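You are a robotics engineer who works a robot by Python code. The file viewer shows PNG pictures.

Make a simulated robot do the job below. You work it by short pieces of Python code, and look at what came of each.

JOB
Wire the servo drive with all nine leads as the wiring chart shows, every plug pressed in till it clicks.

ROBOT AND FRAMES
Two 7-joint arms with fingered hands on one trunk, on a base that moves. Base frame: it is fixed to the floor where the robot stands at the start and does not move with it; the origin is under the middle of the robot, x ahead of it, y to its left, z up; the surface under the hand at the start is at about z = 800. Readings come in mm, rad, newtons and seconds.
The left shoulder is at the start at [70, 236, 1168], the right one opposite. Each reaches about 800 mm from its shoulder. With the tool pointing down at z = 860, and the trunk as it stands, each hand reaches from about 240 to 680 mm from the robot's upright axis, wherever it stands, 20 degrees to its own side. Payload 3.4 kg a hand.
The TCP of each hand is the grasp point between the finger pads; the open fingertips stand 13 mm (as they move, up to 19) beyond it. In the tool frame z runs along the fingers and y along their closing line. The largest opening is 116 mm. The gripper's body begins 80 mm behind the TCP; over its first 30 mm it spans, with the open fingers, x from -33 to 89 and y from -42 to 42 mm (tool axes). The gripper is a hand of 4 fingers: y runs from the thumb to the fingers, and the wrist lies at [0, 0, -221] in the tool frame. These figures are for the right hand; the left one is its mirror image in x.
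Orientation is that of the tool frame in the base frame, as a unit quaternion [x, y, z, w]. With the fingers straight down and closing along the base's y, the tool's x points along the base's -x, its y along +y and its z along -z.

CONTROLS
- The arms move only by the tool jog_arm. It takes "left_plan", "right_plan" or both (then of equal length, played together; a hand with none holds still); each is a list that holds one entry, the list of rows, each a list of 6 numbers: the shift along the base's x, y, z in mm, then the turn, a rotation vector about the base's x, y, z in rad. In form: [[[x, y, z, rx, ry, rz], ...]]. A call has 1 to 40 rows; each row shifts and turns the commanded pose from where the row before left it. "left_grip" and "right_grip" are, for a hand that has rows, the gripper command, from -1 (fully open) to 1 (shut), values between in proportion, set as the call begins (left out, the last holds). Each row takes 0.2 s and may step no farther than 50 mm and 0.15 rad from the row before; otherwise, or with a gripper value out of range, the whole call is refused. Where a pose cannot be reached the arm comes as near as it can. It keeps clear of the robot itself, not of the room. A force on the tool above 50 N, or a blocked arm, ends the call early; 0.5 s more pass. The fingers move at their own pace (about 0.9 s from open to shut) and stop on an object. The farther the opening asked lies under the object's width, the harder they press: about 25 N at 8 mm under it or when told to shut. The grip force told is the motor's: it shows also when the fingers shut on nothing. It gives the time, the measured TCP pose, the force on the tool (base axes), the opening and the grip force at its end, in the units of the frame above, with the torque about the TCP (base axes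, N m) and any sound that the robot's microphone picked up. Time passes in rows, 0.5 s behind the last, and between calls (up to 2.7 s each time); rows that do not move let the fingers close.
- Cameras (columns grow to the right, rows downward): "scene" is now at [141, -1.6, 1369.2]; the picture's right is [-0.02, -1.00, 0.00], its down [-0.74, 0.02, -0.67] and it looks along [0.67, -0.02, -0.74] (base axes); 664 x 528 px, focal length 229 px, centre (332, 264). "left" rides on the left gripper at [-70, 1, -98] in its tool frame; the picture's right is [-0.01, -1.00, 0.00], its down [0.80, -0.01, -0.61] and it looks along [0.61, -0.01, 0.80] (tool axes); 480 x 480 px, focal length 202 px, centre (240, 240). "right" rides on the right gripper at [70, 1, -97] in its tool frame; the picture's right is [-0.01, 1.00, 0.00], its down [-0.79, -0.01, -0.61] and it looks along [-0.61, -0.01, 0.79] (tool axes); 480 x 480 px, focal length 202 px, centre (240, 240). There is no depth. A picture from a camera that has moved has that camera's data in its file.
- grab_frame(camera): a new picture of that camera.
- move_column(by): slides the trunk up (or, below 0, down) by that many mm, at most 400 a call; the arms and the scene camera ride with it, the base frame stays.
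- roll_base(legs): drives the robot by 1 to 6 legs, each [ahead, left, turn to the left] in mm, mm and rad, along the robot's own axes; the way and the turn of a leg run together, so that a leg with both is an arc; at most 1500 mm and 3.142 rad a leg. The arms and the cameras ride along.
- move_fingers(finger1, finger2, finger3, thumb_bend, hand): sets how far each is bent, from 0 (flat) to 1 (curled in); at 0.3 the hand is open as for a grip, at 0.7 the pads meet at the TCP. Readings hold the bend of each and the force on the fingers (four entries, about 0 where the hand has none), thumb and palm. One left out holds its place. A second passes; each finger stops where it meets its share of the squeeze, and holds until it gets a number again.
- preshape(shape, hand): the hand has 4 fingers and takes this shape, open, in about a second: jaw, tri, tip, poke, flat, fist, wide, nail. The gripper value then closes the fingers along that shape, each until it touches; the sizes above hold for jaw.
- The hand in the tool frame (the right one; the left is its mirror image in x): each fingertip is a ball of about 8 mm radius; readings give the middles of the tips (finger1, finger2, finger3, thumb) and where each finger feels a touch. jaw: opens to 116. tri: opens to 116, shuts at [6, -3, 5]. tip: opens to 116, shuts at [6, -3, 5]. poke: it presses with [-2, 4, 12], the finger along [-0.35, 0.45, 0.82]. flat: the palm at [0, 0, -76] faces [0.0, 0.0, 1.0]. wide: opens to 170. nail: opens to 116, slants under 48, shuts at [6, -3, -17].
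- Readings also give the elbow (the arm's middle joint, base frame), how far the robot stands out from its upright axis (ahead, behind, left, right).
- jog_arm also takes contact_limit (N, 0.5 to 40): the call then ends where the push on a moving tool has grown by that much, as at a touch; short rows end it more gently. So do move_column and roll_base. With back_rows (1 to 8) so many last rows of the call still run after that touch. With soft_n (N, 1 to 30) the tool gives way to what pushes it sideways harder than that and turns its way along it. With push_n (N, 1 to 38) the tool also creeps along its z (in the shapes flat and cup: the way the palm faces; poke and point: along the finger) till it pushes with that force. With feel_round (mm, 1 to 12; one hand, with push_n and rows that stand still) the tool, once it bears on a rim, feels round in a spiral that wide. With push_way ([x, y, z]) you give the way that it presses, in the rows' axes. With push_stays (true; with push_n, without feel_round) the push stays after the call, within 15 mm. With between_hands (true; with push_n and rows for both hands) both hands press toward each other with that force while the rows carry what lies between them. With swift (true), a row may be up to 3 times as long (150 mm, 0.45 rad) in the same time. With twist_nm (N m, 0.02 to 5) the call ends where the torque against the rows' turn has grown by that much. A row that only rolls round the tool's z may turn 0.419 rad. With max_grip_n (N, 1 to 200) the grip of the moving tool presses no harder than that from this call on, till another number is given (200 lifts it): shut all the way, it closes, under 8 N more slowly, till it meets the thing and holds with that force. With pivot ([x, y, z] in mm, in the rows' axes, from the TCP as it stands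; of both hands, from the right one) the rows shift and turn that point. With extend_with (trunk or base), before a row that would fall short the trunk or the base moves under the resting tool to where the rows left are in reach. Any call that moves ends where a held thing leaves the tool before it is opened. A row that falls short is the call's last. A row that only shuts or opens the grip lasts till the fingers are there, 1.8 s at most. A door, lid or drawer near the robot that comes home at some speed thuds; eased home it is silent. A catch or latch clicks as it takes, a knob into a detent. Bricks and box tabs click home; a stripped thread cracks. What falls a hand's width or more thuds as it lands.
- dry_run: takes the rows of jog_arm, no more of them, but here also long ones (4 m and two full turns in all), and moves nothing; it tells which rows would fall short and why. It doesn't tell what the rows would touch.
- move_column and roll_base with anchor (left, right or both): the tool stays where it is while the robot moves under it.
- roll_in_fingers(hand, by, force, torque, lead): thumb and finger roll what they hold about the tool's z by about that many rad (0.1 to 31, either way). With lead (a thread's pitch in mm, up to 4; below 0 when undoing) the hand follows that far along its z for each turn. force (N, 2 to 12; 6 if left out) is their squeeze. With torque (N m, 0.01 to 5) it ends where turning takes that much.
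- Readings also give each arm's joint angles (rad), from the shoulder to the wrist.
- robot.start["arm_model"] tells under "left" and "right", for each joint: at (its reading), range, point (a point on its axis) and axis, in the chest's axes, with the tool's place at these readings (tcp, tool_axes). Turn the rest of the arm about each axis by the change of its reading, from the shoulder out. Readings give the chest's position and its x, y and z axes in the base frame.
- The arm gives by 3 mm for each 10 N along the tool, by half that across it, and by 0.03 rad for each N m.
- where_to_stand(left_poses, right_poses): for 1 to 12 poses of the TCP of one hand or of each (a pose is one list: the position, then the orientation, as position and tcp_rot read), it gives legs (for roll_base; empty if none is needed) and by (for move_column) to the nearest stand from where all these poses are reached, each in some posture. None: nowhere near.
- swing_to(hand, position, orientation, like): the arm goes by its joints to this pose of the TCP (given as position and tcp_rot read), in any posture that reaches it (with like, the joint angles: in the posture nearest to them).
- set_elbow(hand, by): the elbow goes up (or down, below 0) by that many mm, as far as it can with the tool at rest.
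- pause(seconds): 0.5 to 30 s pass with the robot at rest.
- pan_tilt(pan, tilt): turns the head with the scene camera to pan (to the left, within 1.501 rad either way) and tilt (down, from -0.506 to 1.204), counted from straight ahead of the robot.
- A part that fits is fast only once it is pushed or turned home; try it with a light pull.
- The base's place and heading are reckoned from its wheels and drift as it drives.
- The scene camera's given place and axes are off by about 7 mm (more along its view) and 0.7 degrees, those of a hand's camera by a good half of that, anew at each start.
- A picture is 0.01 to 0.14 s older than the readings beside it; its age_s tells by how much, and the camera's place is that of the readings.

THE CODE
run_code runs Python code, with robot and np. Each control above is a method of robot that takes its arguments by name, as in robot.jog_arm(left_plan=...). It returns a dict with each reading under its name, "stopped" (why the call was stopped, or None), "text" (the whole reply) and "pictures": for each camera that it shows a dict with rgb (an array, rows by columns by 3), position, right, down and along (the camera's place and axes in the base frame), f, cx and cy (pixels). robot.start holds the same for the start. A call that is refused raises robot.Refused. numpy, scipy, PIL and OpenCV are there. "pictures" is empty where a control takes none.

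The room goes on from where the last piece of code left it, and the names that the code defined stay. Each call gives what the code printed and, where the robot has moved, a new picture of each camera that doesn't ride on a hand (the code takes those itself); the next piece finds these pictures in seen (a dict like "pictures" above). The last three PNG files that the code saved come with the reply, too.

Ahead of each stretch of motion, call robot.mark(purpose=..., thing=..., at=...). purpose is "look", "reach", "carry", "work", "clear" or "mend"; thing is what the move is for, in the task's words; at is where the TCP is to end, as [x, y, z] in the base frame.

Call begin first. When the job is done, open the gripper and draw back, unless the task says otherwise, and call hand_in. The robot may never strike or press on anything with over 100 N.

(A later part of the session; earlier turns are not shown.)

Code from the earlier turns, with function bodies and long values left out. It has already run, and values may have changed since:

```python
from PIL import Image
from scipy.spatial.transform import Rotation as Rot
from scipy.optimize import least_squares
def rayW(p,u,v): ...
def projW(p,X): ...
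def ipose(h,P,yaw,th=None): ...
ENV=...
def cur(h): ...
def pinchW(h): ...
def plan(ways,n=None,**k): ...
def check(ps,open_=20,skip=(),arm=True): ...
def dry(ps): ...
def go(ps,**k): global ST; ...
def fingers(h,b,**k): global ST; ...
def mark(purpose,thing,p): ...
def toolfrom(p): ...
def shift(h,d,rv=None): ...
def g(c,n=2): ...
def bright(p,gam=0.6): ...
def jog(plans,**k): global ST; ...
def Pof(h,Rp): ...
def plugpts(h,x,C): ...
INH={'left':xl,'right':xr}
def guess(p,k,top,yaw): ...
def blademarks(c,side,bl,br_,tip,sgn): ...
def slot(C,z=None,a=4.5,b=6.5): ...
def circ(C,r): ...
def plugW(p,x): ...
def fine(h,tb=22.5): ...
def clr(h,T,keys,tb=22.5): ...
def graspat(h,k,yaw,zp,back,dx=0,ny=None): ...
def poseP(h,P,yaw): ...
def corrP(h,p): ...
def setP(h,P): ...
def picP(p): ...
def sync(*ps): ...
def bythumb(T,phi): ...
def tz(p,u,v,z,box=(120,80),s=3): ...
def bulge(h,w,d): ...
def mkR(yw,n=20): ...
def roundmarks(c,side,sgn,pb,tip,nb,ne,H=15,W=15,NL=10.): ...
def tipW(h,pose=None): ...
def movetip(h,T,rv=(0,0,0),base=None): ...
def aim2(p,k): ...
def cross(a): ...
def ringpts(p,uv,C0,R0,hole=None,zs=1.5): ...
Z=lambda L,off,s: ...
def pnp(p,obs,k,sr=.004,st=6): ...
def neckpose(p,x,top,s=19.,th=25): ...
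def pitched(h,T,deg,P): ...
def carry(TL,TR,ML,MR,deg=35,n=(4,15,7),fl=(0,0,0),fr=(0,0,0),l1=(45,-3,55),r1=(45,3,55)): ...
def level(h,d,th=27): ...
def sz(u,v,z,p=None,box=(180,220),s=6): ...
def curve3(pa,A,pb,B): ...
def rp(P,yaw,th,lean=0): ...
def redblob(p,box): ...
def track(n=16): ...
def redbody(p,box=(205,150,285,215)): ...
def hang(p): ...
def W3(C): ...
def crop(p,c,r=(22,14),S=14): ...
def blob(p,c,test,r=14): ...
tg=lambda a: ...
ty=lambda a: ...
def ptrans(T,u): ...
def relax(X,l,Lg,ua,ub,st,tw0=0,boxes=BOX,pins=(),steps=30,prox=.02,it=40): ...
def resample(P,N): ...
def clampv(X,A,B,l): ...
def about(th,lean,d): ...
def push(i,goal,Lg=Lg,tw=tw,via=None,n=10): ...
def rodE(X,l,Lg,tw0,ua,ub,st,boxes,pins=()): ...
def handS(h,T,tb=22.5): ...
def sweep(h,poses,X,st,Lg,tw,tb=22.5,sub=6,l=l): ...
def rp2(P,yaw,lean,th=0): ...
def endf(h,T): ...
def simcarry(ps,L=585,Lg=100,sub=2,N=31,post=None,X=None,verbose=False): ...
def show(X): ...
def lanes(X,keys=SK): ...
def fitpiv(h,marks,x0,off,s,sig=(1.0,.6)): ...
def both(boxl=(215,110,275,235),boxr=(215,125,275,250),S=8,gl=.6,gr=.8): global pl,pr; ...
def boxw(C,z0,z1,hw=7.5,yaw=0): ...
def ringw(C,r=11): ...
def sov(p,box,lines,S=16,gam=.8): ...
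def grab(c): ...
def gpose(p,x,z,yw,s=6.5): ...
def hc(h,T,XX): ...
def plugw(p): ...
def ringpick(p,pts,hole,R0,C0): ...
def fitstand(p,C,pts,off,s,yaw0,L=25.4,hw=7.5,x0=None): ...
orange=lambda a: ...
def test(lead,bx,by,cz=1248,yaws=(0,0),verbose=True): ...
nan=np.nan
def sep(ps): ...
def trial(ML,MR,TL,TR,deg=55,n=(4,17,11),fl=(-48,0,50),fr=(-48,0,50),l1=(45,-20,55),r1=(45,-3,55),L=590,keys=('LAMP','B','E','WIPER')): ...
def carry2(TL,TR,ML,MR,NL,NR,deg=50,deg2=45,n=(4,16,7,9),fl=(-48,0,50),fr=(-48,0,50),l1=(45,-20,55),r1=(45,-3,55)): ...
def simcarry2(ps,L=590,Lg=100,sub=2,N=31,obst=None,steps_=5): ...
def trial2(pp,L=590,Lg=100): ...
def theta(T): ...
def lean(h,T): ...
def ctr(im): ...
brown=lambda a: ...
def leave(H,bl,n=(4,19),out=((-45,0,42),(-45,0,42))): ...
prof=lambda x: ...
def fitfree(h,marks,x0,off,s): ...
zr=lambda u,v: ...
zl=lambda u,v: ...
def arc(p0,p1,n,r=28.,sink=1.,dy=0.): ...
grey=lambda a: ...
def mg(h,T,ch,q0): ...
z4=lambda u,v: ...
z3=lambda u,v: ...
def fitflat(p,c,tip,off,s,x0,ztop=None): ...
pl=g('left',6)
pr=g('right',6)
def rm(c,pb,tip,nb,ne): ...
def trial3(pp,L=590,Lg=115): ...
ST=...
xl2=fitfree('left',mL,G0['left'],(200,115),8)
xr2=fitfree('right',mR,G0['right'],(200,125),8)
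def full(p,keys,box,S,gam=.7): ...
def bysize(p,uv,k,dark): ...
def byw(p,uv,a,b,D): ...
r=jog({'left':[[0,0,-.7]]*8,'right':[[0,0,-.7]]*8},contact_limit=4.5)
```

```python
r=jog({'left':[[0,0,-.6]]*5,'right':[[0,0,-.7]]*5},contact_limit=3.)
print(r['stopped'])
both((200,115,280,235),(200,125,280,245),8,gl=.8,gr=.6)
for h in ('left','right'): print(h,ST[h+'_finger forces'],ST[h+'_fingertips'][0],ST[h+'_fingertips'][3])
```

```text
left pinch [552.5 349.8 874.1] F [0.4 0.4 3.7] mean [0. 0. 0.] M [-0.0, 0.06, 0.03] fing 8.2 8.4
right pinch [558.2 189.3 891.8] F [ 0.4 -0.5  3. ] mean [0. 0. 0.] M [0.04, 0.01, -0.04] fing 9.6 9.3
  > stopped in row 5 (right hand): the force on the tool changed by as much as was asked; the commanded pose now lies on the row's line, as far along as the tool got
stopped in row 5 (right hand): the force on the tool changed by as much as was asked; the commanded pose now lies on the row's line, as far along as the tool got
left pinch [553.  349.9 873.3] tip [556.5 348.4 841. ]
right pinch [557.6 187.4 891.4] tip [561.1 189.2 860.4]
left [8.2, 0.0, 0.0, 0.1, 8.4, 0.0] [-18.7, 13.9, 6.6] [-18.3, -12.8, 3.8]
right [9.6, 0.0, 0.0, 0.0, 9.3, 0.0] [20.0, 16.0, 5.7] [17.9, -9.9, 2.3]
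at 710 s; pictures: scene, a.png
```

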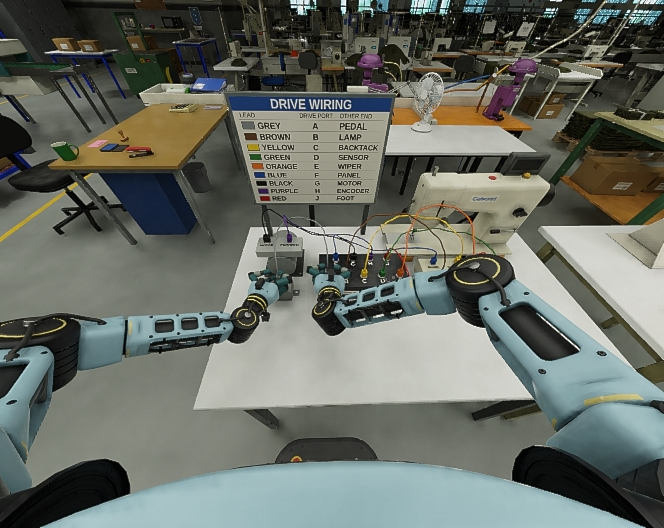

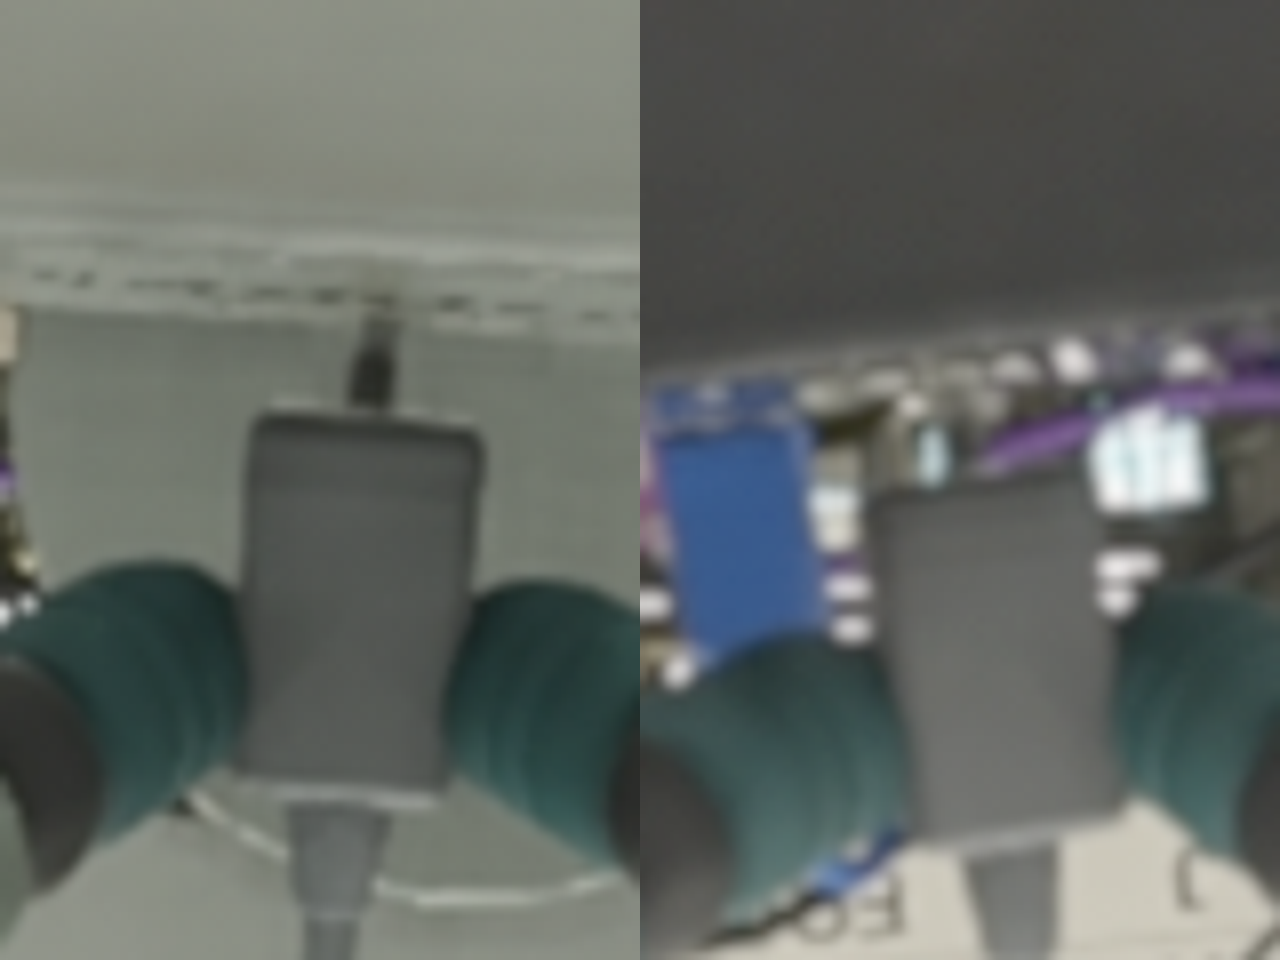

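```python
sync(pl,pr)
mL=rm([(252,412),(488,428),(450,800),(235,782)],372,(nan,nan),339,330)
mR=rm([(225,492),(452,470),(488,818),(280,848)],325,(nan,nan),369,385)
SH={}
for h,m,p,off in (('left',mL,pl,(200,115)),('right',mR,pr,(200,125))):
    for nm,x in (('piv',fitpiv(h,m,INH[h],off,8)),('free',fitfree(h,m,INH[h],off,8))):
        R,t=toolfrom(p); S=plugpts(h,x,[[-12.7,0,-7.5],[12.7,0,-7.5],[-18,0,-7.5]])@R.T+t; print(h,nm,S.round(1).tolist(),'pinch',picP(p),pinchW(h))
        if nm=='piv': SH[h]=S[0]
TT={}
for h,p in (('left',pl),('right',pr)):
    R,_=cur(h); yw=np.degrees(np.arctan2(R[1,2],R[0,2])); P=SH[h]+[.5,0,9.5]+(pinchW(h)-picP(p))
    TT[h]=ipose(h,P,yw,np.radians(24)); print(h,yw,P,clr(h,(TT[h][0],TT[h][1]-[0,0,9]),['ped','drive','motor','motbox','pB','nB','pF']))
ps_=plan({h:[TT[h]] for h in TT},n=5); check(ps_); dry(ps_)
```

```text
left [s 4.0 lat -0.2 top 4.0 yaw 4.2 pitch -19.1] roll -0.9 res [-0.0, -0.1, 0.2, 0.0, -0.5, -0.2, 0.0, 0.3, -0.0, 0.0, 0.0, 0.0, 0.0, 0.0, 0.3, 0.0]
left [s 4.0 lat -0.2 top 3.7 yaw 4.2 pitch -18.7] roll -0.9 res [0.0, -0.1, 0.2, 0.0, -0.5, -0.2, 0.1, 0.3, -0.1, 0.0, 0.0, 0.0, 0.0, 0.0, 0.2, 0.0]
 tips in plug frame [array([ -6. , -13.3,  -4.2]), array([-4.9, 13.4, -1.6])]
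left piv [[559.1, 348.1, 879.8], [554.3, 349.0, 854.9], [560.1, 348.0, 885.1]] pinch [553.  349.9 873.3] [552.8 349.8 873.6]
left free [[559.3, 348.1, 879.9], [554.7, 349.0, 855.0], [560.3, 347.9, 885.1]] pinch [553.  349.9 873.3] [552.8 349.8 873.6]
right [s 3.0 lat 2.7 top 3.6 yaw -6.8 pitch -15.8] roll -2.6 res [-0.0, 0.6, 0.3, -0.8, -0.5, 0.1, -0.2, 0.1, 0.1, 0.0, 0.0, 0.0, 0.5, 0.0, -0.2, 0.0]
right [s 3.0 lat 2.7 top 2.4 yaw -6.8 pitch -14.0] roll -3.0 res [0.2, 0.6, 0.0, -0.7, -0.6, 0.1, -0.1, 0.1, 0.1, 0.0, 0.0, 0.0, 0.5, 0.0, -0.2, 0.0]
 tips in plug frame [array([-3.8, 13.1, -1.4]), array([ -3.5, -13.1,  -0.6])]
right piv [[564.1, 190.0, 899.4], [559.4, 189.6, 874.4], [565.1, 190.0, 904.6]] pinch [557.6 187.4 891.4] [557.8 188.  891.5]
right free [[565.0, 189.9, 899.8], [561.0, 189.6, 874.7], [565.8, 190.0, 905.1]] pinch [557.6 187.4 891.4] [557.8 188.  891.5]
left -11.980932940393577 [559.5 348.1 889.6] [(23.5, 'ped', 'tip'), (85.9, 'drive', 'prox'), (27.7, 'motor', 'tip'), (44.7, 'motbox', 'tip'), (155.4, 'pB', 'sprox'), (155.1, 'nB', 'sprox'), (161.6, 'pF', 'sprox')]
right 0.15728400589955877 [564.8 190.5 909. ] [(87.4, 'ped', 'prox'), (21.9, 'drive', 'tip'), (82.2, 'motor', 'sprox'), (73.2, 'motbox', 'tip'), (15.2, 'pB', 'fing'), (7.9, 'nB', 'spare'), (56.0, 'pF', 'tip')]
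left 5 rows; clearance (17.3, 'ped', 'tip', 0) margin 0.77 err 0.0 [0.99, 0.82, -1.66, 1.75, -0.32, -0.77, 0.17]
right 5 rows; clearance (7.9, 'nB', 'spare', 4) margin 0.56 err 0.0 [1.1, 0.26, -1.74, 1.49, -0.1, -1.24, 0.2]
every row is in reach
left fingertips at the last pose, as now bent (base frame): [[859.0, 378.0, 887.0], [851.0, 374.0, 932.0], [867.0, 412.0, 932.0], [868.0, 403.0, 889.0]]
right fingertips at the last pose, as now bent (base frame): [[846.0, 250.0, 908.0], [840.0, 256.0, 952.0], [834.0, 215.0, 952.0], [838.0, 225.0, 910.0]]
at 710 s; pictures: scene
```

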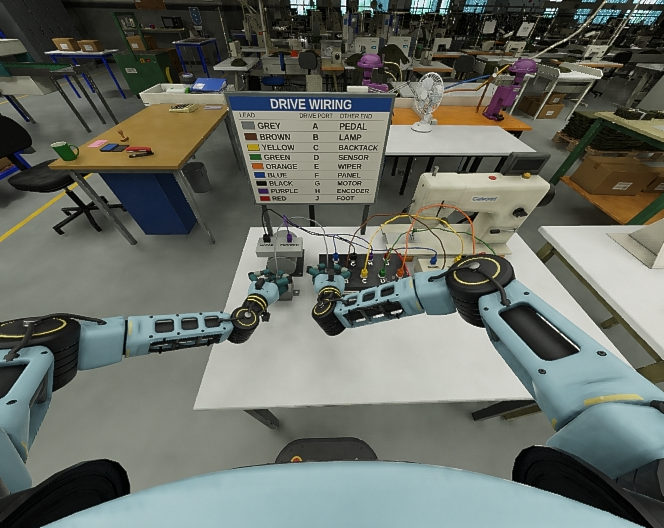

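```python
TT['left']=ipose('left',np.array([558.6,348.3,889.8]),-12.,np.radians(23)); TT['right']=ipose('right',np.array([563.,190.4,909.3]),0.,np.radians(23))
mark('reach','shoulders of the grey plugs',Pof('right',TT['right']))
fingers('left',0.61); fingers('right',0.61)
sync(pl,pr)
ps_=plan({h:[TT[h]] for h in TT},n=5); go(ps_)
both((200,130,280,250),(200,130,280,250),8,gl=.8,gr=.6)
```

```text
left bend [0.61, 0.66, 0.66, 0.6] forces [0.0, 0.0, 0.0, 0.0, 0.0, 0.0] tips [-19.4, 21.0, 4.9] [-19.0, -22.4, 4.0] open 27.7 grip 0.0
right bend [0.61, 0.66, 0.66, 0.61] forces [0.0, 0.0, 0.0, 0.0, 0.1, 0.0] tips [18.8, 22.1, 4.8] [18.5, -21.1, 5.1] open 28.0 grip 0.1
left pinch [558.5 348.2 889.5] err [-0.  -0.1 -0.3] [ 0.1  0.2 -0.3] F [ 1.2  0.1 -0.5] q [1.16, 0.81, -1.87, 1.76, -0.35, -0.81, 0.33]
right pinch [564.7 191.4 907.6] err [ 1.6  0.9 -1.7] [ 0.2 -0.1 -0.1] F [-0.2  0.1 -0.1] q [1.38, 0.16, -2.1, 1.5, 0.1, -1.27, 0.5]
left pinch [561.6 347.6 890.1] tip [562.1 349.1 857.5]
right pinch [563.6 190.8 908.7] tip [565.3 189.8 877.6]
at 714 s; pictures: scene, a.png
```

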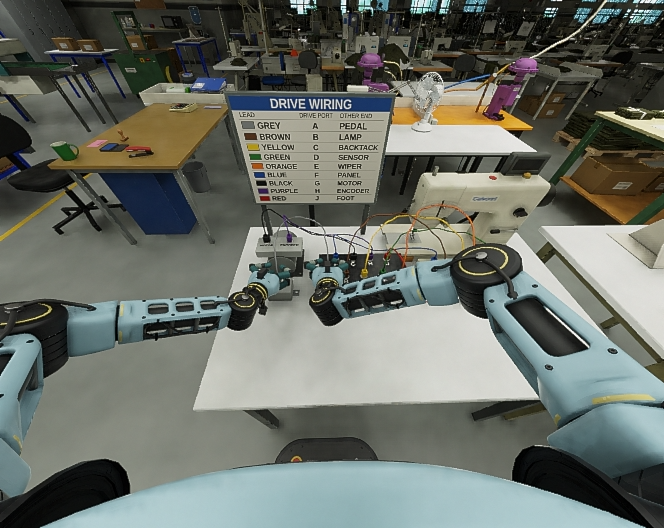

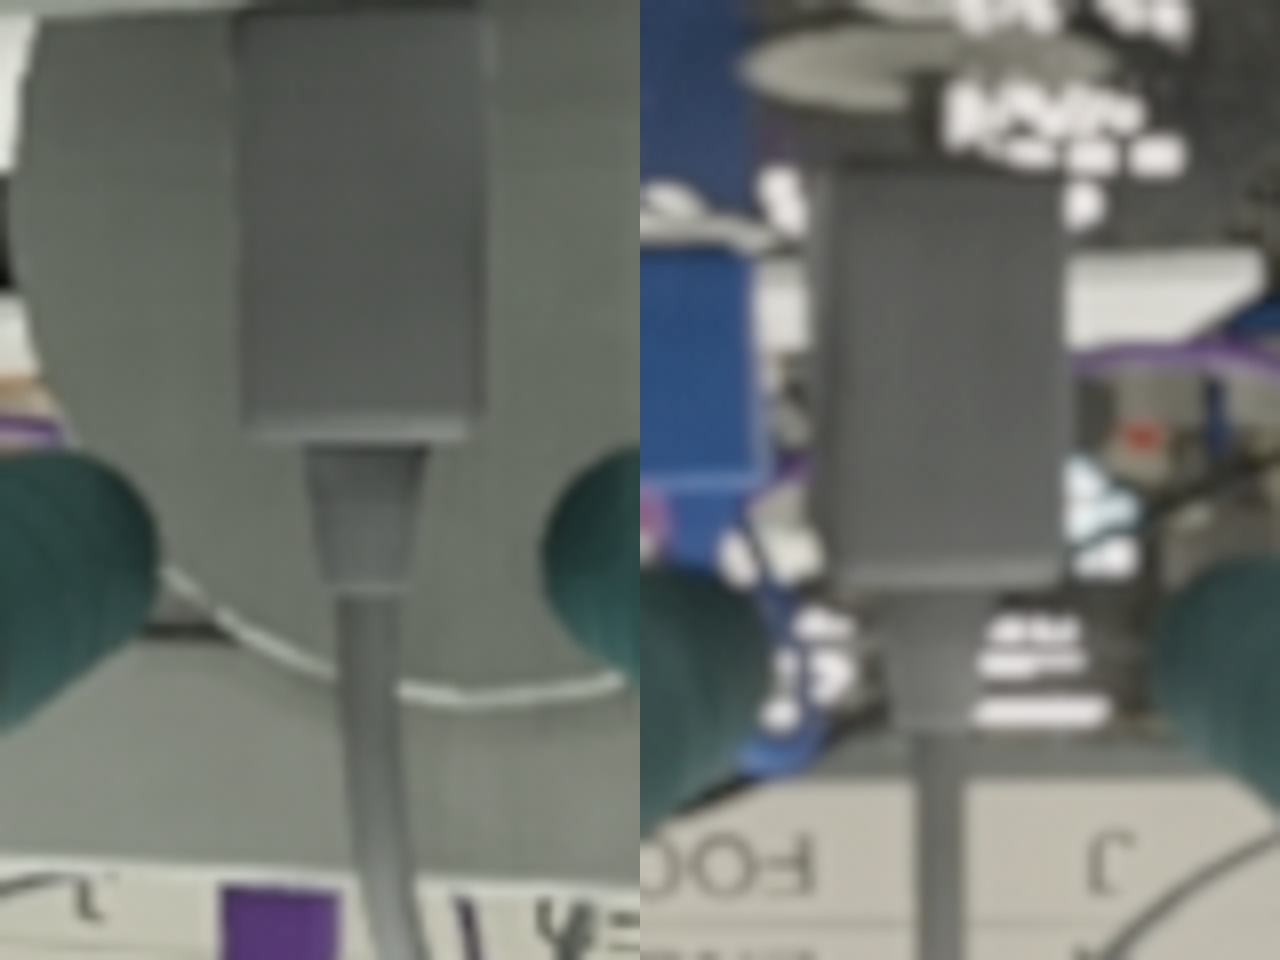

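```python
im=Image.new('RGB',(1280,1100))
im.paste(Image.fromarray(bright(pl,.9)['rgb']).crop((212,110,276,220)).resize((640,1100),Image.BICUBIC),(0,0))
im.paste(Image.fromarray(bright(pr,.7)['rgb']).crop((206,125,270,235)).resize((640,1100),Image.BICUBIC),(640,0)); im.save('a.png')
```

```text
at 714 s; pictures: a.png
```

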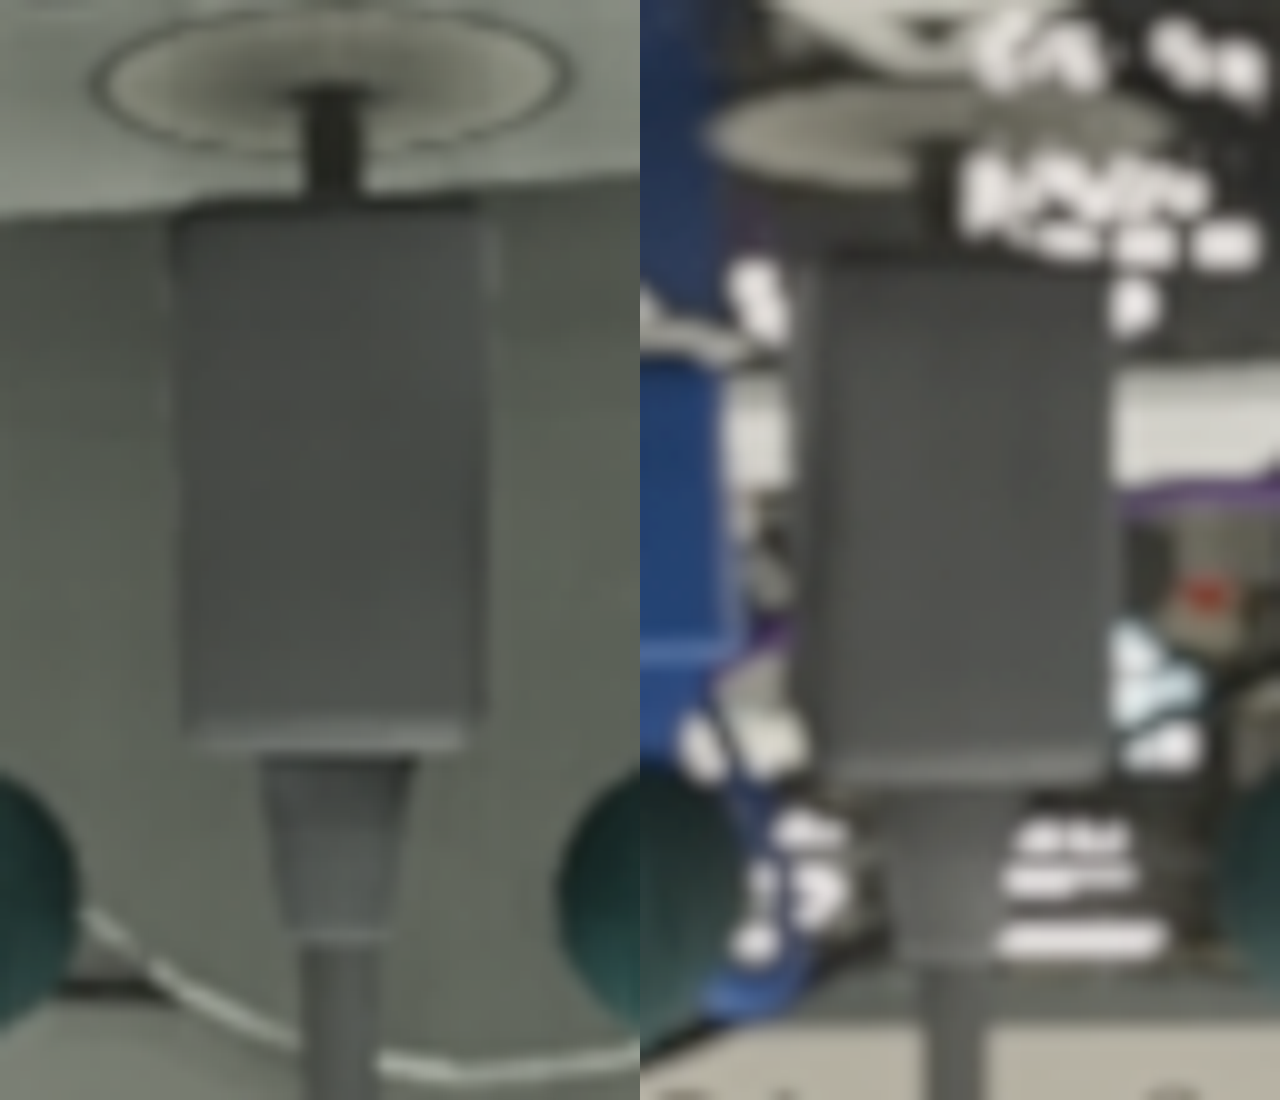

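```python
def upr(p,pts,off,s,x0):
    Lc=np.array([a for a,b in pts],float); U=np.array([b for a,b in pts],float)/s+off
    def W(x,Lc): return x[:3]+(Lc-[0,0,25.4])@(Rot.from_rotvec([-x[5],x[4],0]).as_matrix()@Rot.from_rotvec([0,0,x[3]]).as_matrix()).T
    def f(x):
        e=projW(p,W(x,Lc))-U; e[np.isnan(e)]=0; return np.r_[e.ravel()/.4,(x[3]-x0[3])/.05,x[4]/.03,x[5]/.05]
    r_=least_squares(f,x0); x=r_.x; print(p['cam'],'shoulder',x[:3],np.degrees(x[3:]),'offset',x[:3]-picP(p),'res',(r_.fun[:-3]*.4).round(1).tolist()); return x[:3]-picP(p)
cs=[(-7.5,-7.5,0),(-7.5,7.5,0),(-7.5,-7.5,25.4),(-7.5,7.5,25.4),(0,0,27),(0,0,35),(0,0,-4)]
oL=upr(pl,list(zip(cs,[(168,208),(497,200),(185,756),(486,756),(338,nan),(336,nan),(334,nan)])),(212,110),10,np.r_[558,348,880,-.2,0,0])
oR=upr(pr,list(zip(cs,[(170,255),(474,255),(178,790),(474,785),(310,nan),(308,nan),(298,nan)])),(206,125),10,np.r_[562,190,900,-.08,0,0])
for p,uv,k in ((pl,(245.3,119.2),'PEDAL'),(pr,(235.8,139.5),'A')): bysize(p,uv,k,k=='PEDAL')
```

```text
left shoulder [559.3 348.6 882.8] [-10.1  -0.4   0.5] offset [-2.2  1.  -7.2] res [0.6, -0.2, -0.5, -0.1, 0.1, 0.4, -0.1, 0.0, -0.2, 0.0, 0.1, 0.0, -0.0, 0.0]
right shoulder [561.3 189.  902.7] [-8.4 -0.3 -0.2] offset [-2.3 -1.8 -6.1] res [-0.4, -0.3, -0.0, 0.2, 0.3, 0.1, -0.3, 0.0, -0.1, 0.0, 0.3, 0.0, 0.3, 0.0]
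left on z [565.9 347.  848.5] ringfit [564.9 349.2 848.5] r 10.31 by size [575.  347.4 845.4]  hole by size [576.1 345.1 845.4] tip [562.1 349.1 857.5]
right on z [568.4 188.9 869.3] ringfit [568.2 186.2 869.3] r 9.75 by size [583.  185.6 866.1]  hole by size [583.1 188.5 866.1] tip [565.3 189.8 877.6]
at 714 s; pictures: none, as the robot has not moved
```

```python
r=jog({'left':[[-2,1.3,2]],'right':[[-2,-1.7,3]]})
fingers('left',0.69); fingers('right',0.69)
both((200,115,280,235),(200,125,280,245),8,gl=.8,gr=.6)
```

```text
left pinch [556.  349.3 893. ] F [-1.1 -0.3 -0.3] mean [0. 0. 0.] M [-0.01, -0.02, 0.03] fing 0.0 0.0
right pinch [561.4 191.3 910.5] F [-0.6  0.7 -0.5] mean [0. 0. 0.] M [0.02, -0.03, 0.02] fing 0.0 0.0
left bend [0.69, 0.66, 0.66, 0.68] forces [1.4, 0.0, 0.1, 0.0, 1.6, 0.0] tips [-19.4, 8.9, 5.4] [-18.8, -10.4, 3.9] open 4.4 grip 1.4
right bend [0.69, 0.66, 0.66, 0.69] forces [2.0, 0.0, 0.1, 0.0, 1.5, 0.0] tips [19.6, 9.3, 5.2] [17.9, -10.4, 5.5] open 4.4 grip 1.6
left pinch [557.8 349.2 893. ] tip [558.4 350.7 860.4]
right pinch [560.7 187.9 911.4] tip [562.4 186.9 880.3]
at 717 s; pictures: scene, a.png
```

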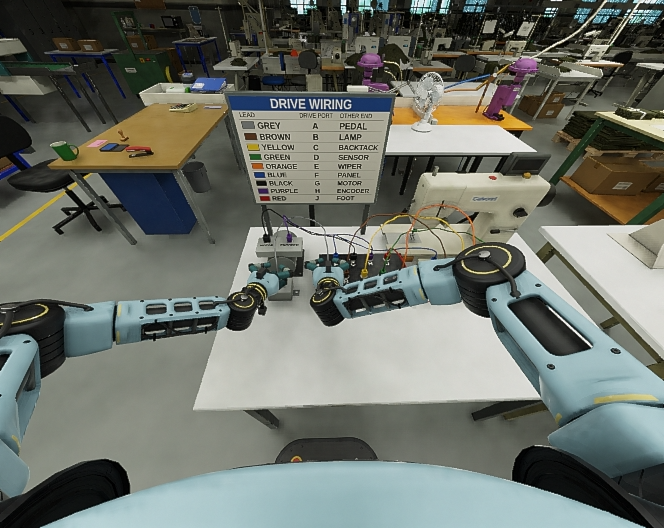

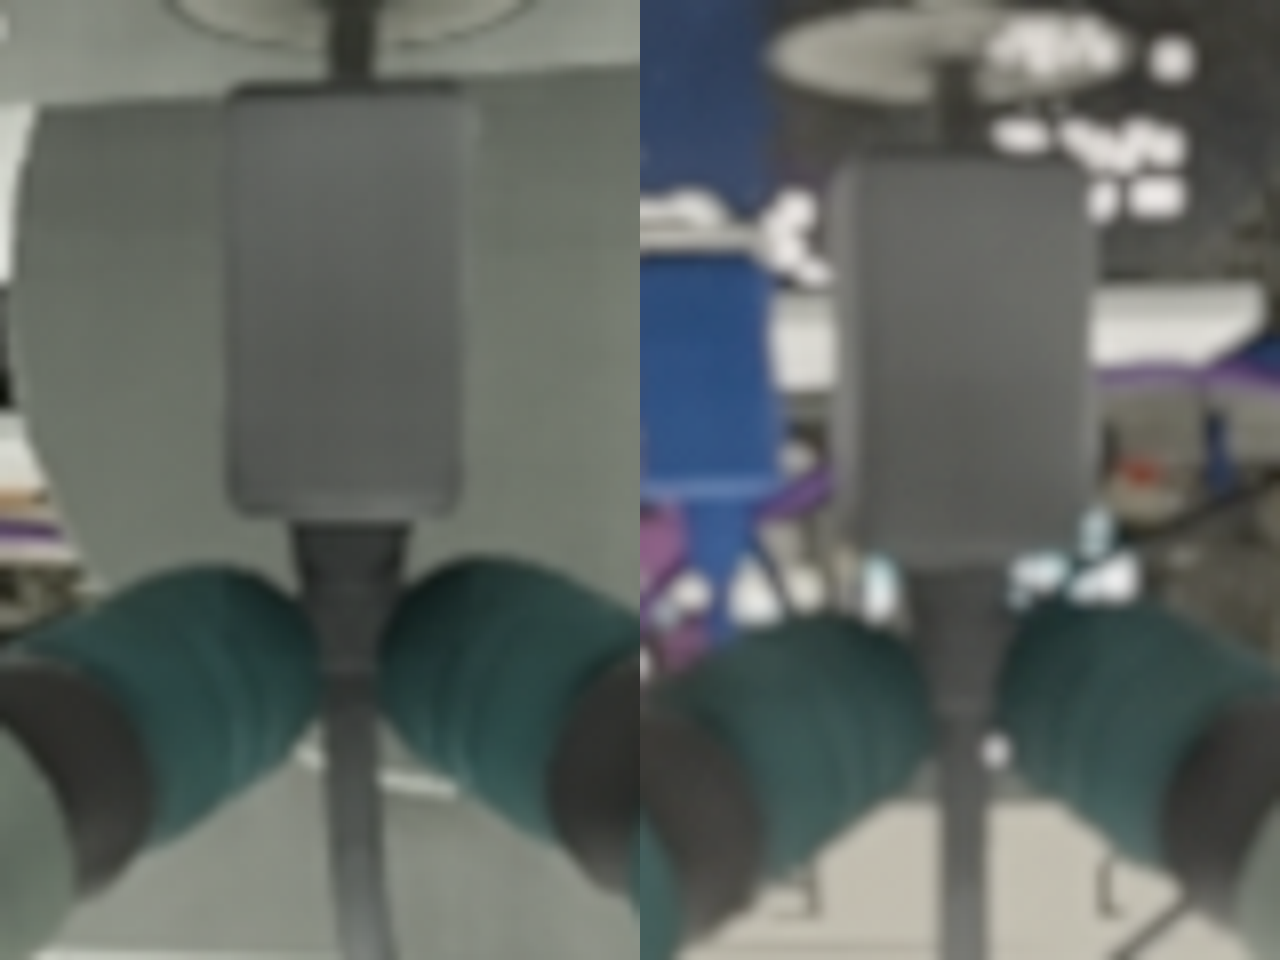

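```python
mark('work','press the grey plug into PEDAL',pinchW('left')+[0,0,-12])
r=jog({'left':[[0,0,-3],[0,0,-3],[0,0,-2],[0,0,-2],[0,0,-2],[0,0,-2],[0,0,-2]]},contact_limit=22)
print(r['stopped'])
both((200,115,280,235),(200,125,280,245),8,gl=.8,gr=.6)
```

```text
left pinch [556.7 349.3 880.3] F [-1.4  0.6 13.7] mean [0. 0. 0.] M [-0.0, 0.07, 0.03] fing 9.0 5.7
  > heard: snap
None
left pinch [557.7 349.  881.4] tip [558.4 350.4 848.8]
right pinch [559.5 188.9 910. ] tip [561.3 187.9 878.9]
at 719 s; pictures: scene, a.png
```

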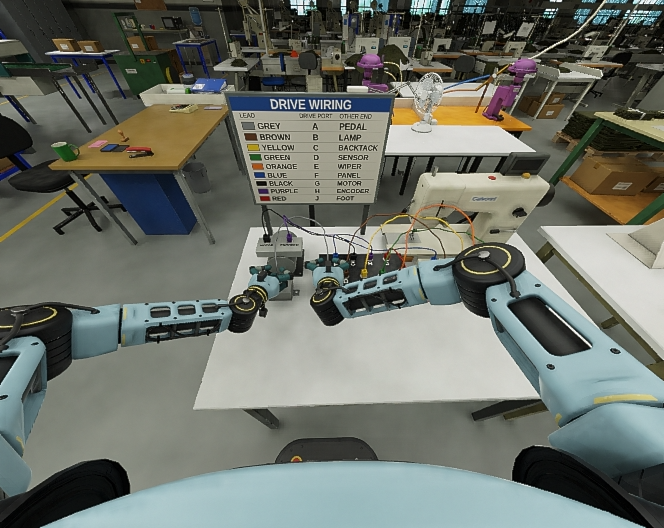

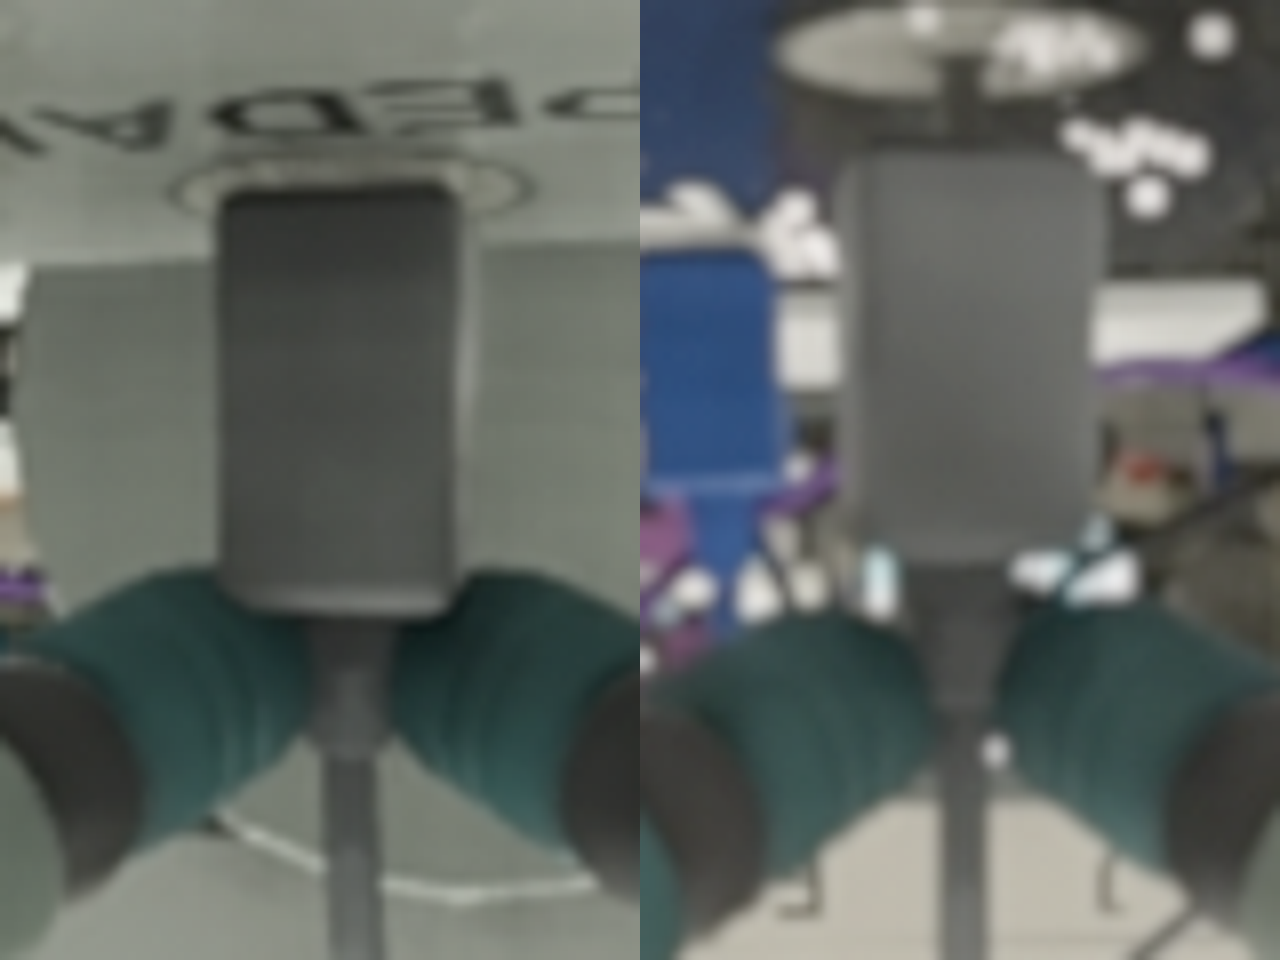

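```python
mark('work','press the grey plug into A',pinchW('right')+[0,0,-11])
r=jog({'right':[[0,0,-3],[0,0,-3],[0,0,-2],[0,0,-2],[0,0,-2],[0,0,-2],[0,0,-2]]},contact_limit=22)
print(r['stopped'])
both((200,115,280,235),(200,125,280,245),8,gl=.8,gr=.6)
```

```text
right pinch [562.1 188.2 901.2] F [-0.  -0.4 10.9] mean [0. 0. 0.] M [-0.06, -0.01, -0.01] fing 2.6 8.4
  > heard: snap
None
left pinch [557.3 348.3 881.5] tip [558.  349.7 848.9]
right pinch [560.7 186.5 900.6] tip [562.6 185.5 869.5]
at 721 s; pictures: scene, a.png
```

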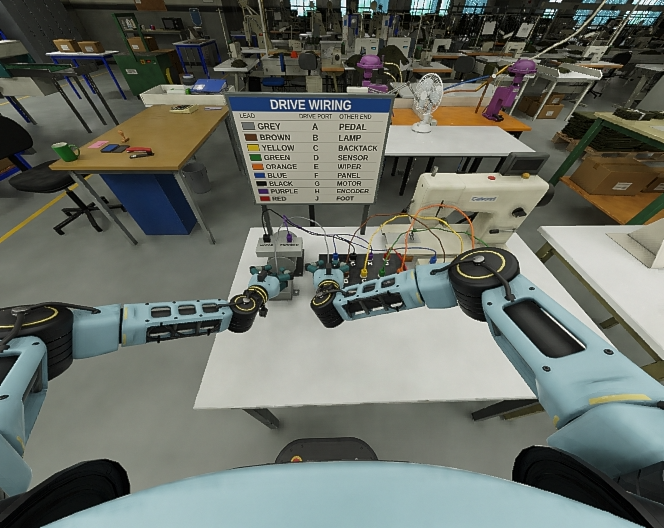

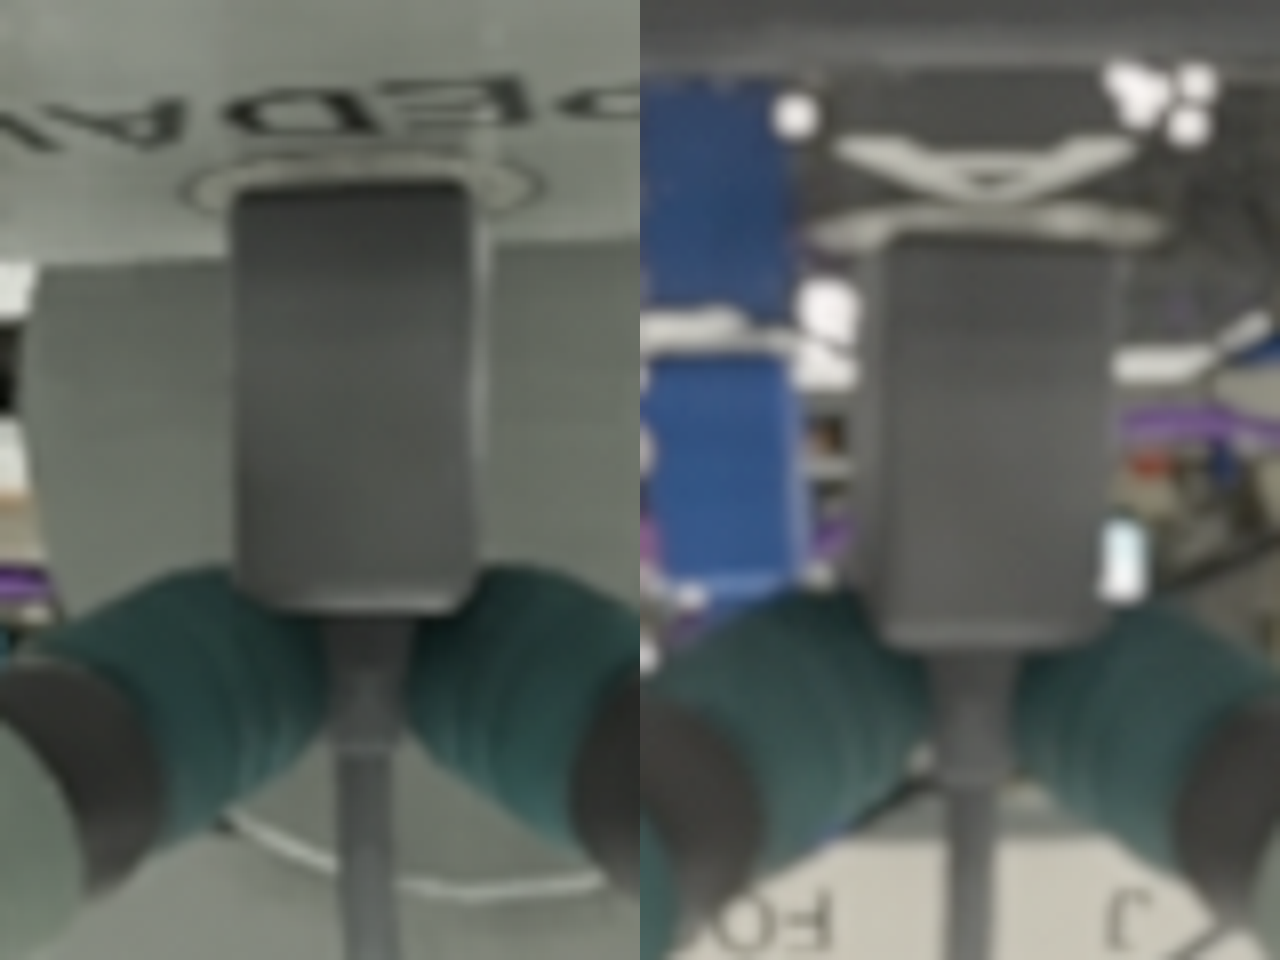

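```python
im=Image.new('RGB',(1440,720))
im.paste(Image.fromarray(bright(pl,.8)['rgb']).resize((720,720),Image.BICUBIC),(0,0)); im.paste(Image.fromarray(bright(pr,.7)['rgb']).resize((720,720),Image.BICUBIC),(720,0)); im.save('a.png')
ps=g('scene',5); Image.fromarray(ps['rgb']).crop((230,190,530,320)).resize((1500,650),Image.BICUBIC).save('b.png')
```

```text
at 721 s; pictures: a.png, b.png
```

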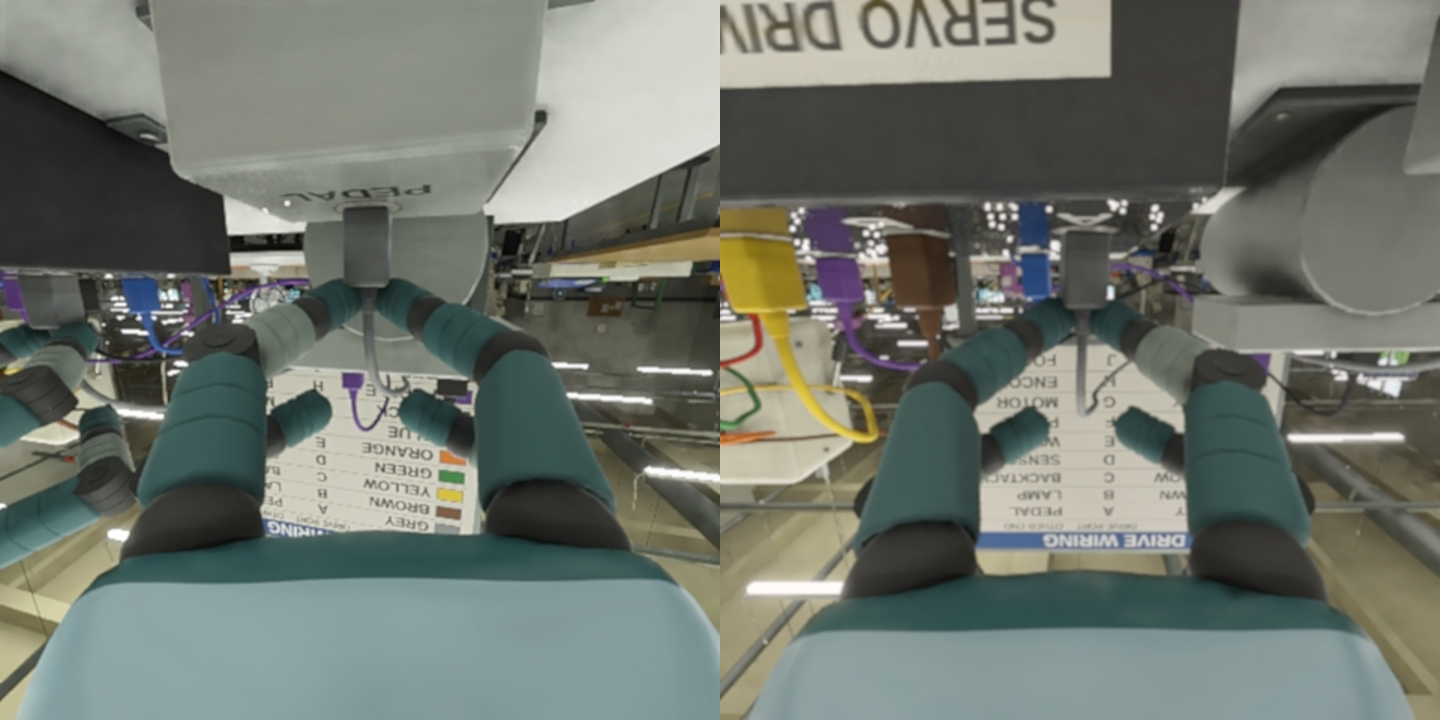

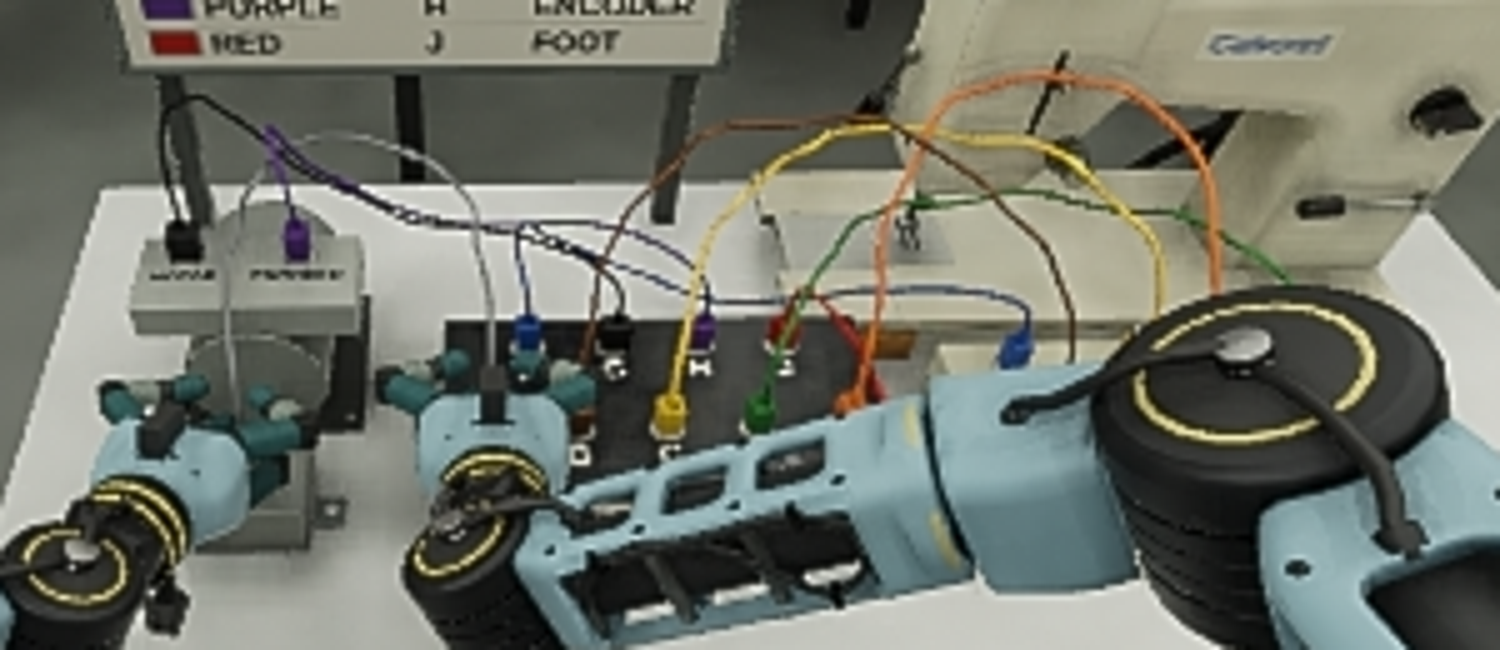

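```python
sync(pl,pr)
ENV['pA']=([553,181,869],[569,198,905]); ENV['pPEDAL']=([549,342,848],[565,359,885])
ways={'left':[shift('left',[-14,3,13]),shift('left',[-48,10,38]),ipose('left',np.array([455.,368,955]),-12.,np.radians(28))],
      'right':[shift('right',[-14,0,12]),shift('right',[-50,-2,24]),ipose('right',np.array([450.,110,930]),0.,np.radians(30))]}
ps_=plan(ways,n=10); check(ps_,skip=('pA','pPEDAL')); dry(ps_)
for i in range(len(ps_['left'])):
    C,rad=handS('left',ps_['left'][i],28); C2,rad2=handS('right',ps_['right'][i],28); print(Pof('left',ps_['left'][i]),Pof('right',ps_['right'][i]),'hand-hand %.0f'%(np.linalg.norm(C[:,None]-C2[None],axis=2)-rad[:,None]-rad2[None]).min(),clr('right',ps_['right'][i],['pB','nB','drive']))
```

```text
left 10 rows; clearance (0.4, 'pPEDAL', 'tip', 0) margin 0.23 err 0.0 [0.95, 1.16, -1.58, 2.29, -0.15, -0.95, -0.03]
right 10 rows; clearance (-0.8, 'pA', 'tip', 0) margin 0.40 err 0.0 [0.93, 0.67, -1.61, 2.11, -0.14, -1.45, 0.05]
every row is in reach
left fingertips at the last pose, as now bent (base frame): [[761.0, 421.0, 948.0], [755.0, 410.0, 992.0], [770.0, 449.0, 992.0], [769.0, 439.0, 949.0]]
right fingertips at the last pose, as now bent (base frame): [[716.0, 187.0, 925.0], [718.0, 198.0, 969.0], [712.0, 157.0, 968.0], [713.0, 168.0, 924.0]]
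[552.  349.7 886.2] [555.3 187.  906.8] hand-hand 33 [(19.0, 'pB', 'tip'), (15.8, 'nB', 'spare'), (28.6, 'drive', 'tip')]
[543.2 351.6 894.1] [543.5 187.  914.6] hand-hand 34 [(25.9, 'pB', 'tip'), (25.4, 'nB', 'tip'), (36.4, 'drive', 'tip')]
[531.7 354.  903.2] [525.7 186.2 921.4] hand-hand 35 [(37.6, 'pB', 'tip'), (35.5, 'nB', 'tip'), (43.2, 'drive', 'tip')]
[519.7 356.5 911.9] [509.4 184.8 925. ] hand-hand 38 [(50.0, 'pB', 'tip'), (47.7, 'nB', 'tip'), (47.7, 'drive', 'tip')]
[507.5 358.9 920.3] [495.7 179.8 926.7] hand-hand 44 [(60.1, 'pB', 'tip'), (57.9, 'nB', 'tip'), (53.2, 'drive', 'tip')]
[495.4 361.2 928.7] [482.8 169.7 928. ] hand-hand 55 [(70.0, 'pB', 'tip'), (67.7, 'nB', 'tip'), (60.4, 'drive', 'tip')]
[483.1 363.4 937. ] [471.  155.3 929. ] hand-hand 72 [(80.7, 'pB', 'tip'), (78.4, 'nB', 'tip'), (68.1, 'drive', 'tip')]
[470.7 365.5 945.1] [460.6 137.1 929.7] hand-hand 93 [(90.9, 'pB', 'tip'), (89.4, 'nB', 'tip'), (75.5, 'drive', 'tip')]
[460.7 367.1 951.5] [453.5 120.2 930. ] hand-hand 112 [(97.5, 'pB', 'tip'), (96.2, 'nB', 'tip'), (80.8, 'drive', 'tip')]
[455. 368. 955.] [450. 110. 930.] hand-hand 123 [(100.7, 'pB', 'tip'), (99.3, 'nB', 'tip'), (83.5, 'drive', 'tip')]
at 721 s; pictures: scene
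```

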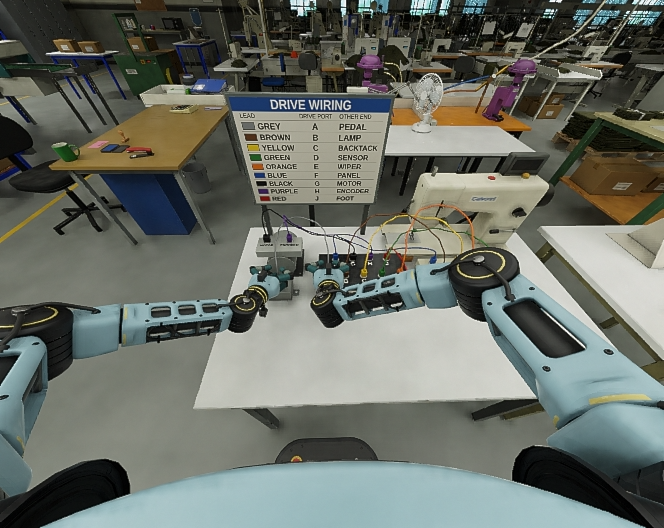

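```python
mark('clear','grey lead',[475,90,925])
fingers('left',0.59); fingers('right',0.59)
ways={'left':[shift('left',[-14,3,15]),shift('left',[-44,9,44]),ipose('left',np.array([480.,366,962]),-12.,np.radians(28))],
      'right':[shift('right',[-14,0,14]),shift('right',[-50,-2,26]),ipose('right',np.array([475.,90,925]),0.,np.radians(27))]}
ps_=plan(ways,n=10); check(ps_,open_=30)
go(ps_,contact_limit=None) if False else go(ps_)
pl=g('left',6); pr=g('right',6); ps=g('scene',6)
Image.fromarray(bright(pr,.7)['rgb']).crop((0,90,480,270)).resize((1920,720),Image.BICUBIC).save('a.png')
Image.fromarray(bright(pl,.7)['rgb']).crop((0,60,400,260)).resize((1600,800),Image.BICUBIC).save('b.png')
Image.fromarray(ps['rgb']).crop((230,190,530,320)).resize((1500,650),Image.BICUBIC).save('c.png')
```

```text
left bend [0.59, 0.66, 0.66, 0.59] forces [0.1, 0.0, 0.0, 0.0, 0.0, 0.0] tips [-19.3, 23.7, 5.4] [-18.2, -23.9, 5.4] open 32.9 grip 0.0
right bend [0.59, 0.66, 0.66, 0.59] forces [0.0, 0.1, 0.1, 0.1, 0.1, 0.0] tips [18.9, 24.8, 5.3] [19.5, -23.6, 5.1] open 33.6 grip 0.1
left 10 rows; clearance (3.6, 'pPEDAL', 'tip', 0) margin 0.28 err 0.0 [1.01, 1.12, -1.57, 2.23, -0.08, -0.93, -0.06]
right 10 rows; clearance (6.3, 'pA', 'tip', 0) margin 0.44 err 0.0 [0.92, 0.72, -1.62, 2.07, -0.21, -1.36, 0.08]
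left pinch [479.2 364.4 960.8] err [-0.7 -1.5 -1.2] [-0.1  0.1  0.2] F [-0.4  0.4 -0.6] q [1.32, 1.09, -1.89, 2.25, -0.09, -0.96, 0.09]
right pinch [475.4  89.1 925. ] err [ 0.4 -0.9 -0. ] [-0.1 -0.1 -0.3] F [-0.1 -0.8 -0.4] q [1.53, 0.55, -2.23, 2.09, 0.04, -1.41, 0.54]
at 727 s; pictures: scene, a.png, b.png, c.png
```

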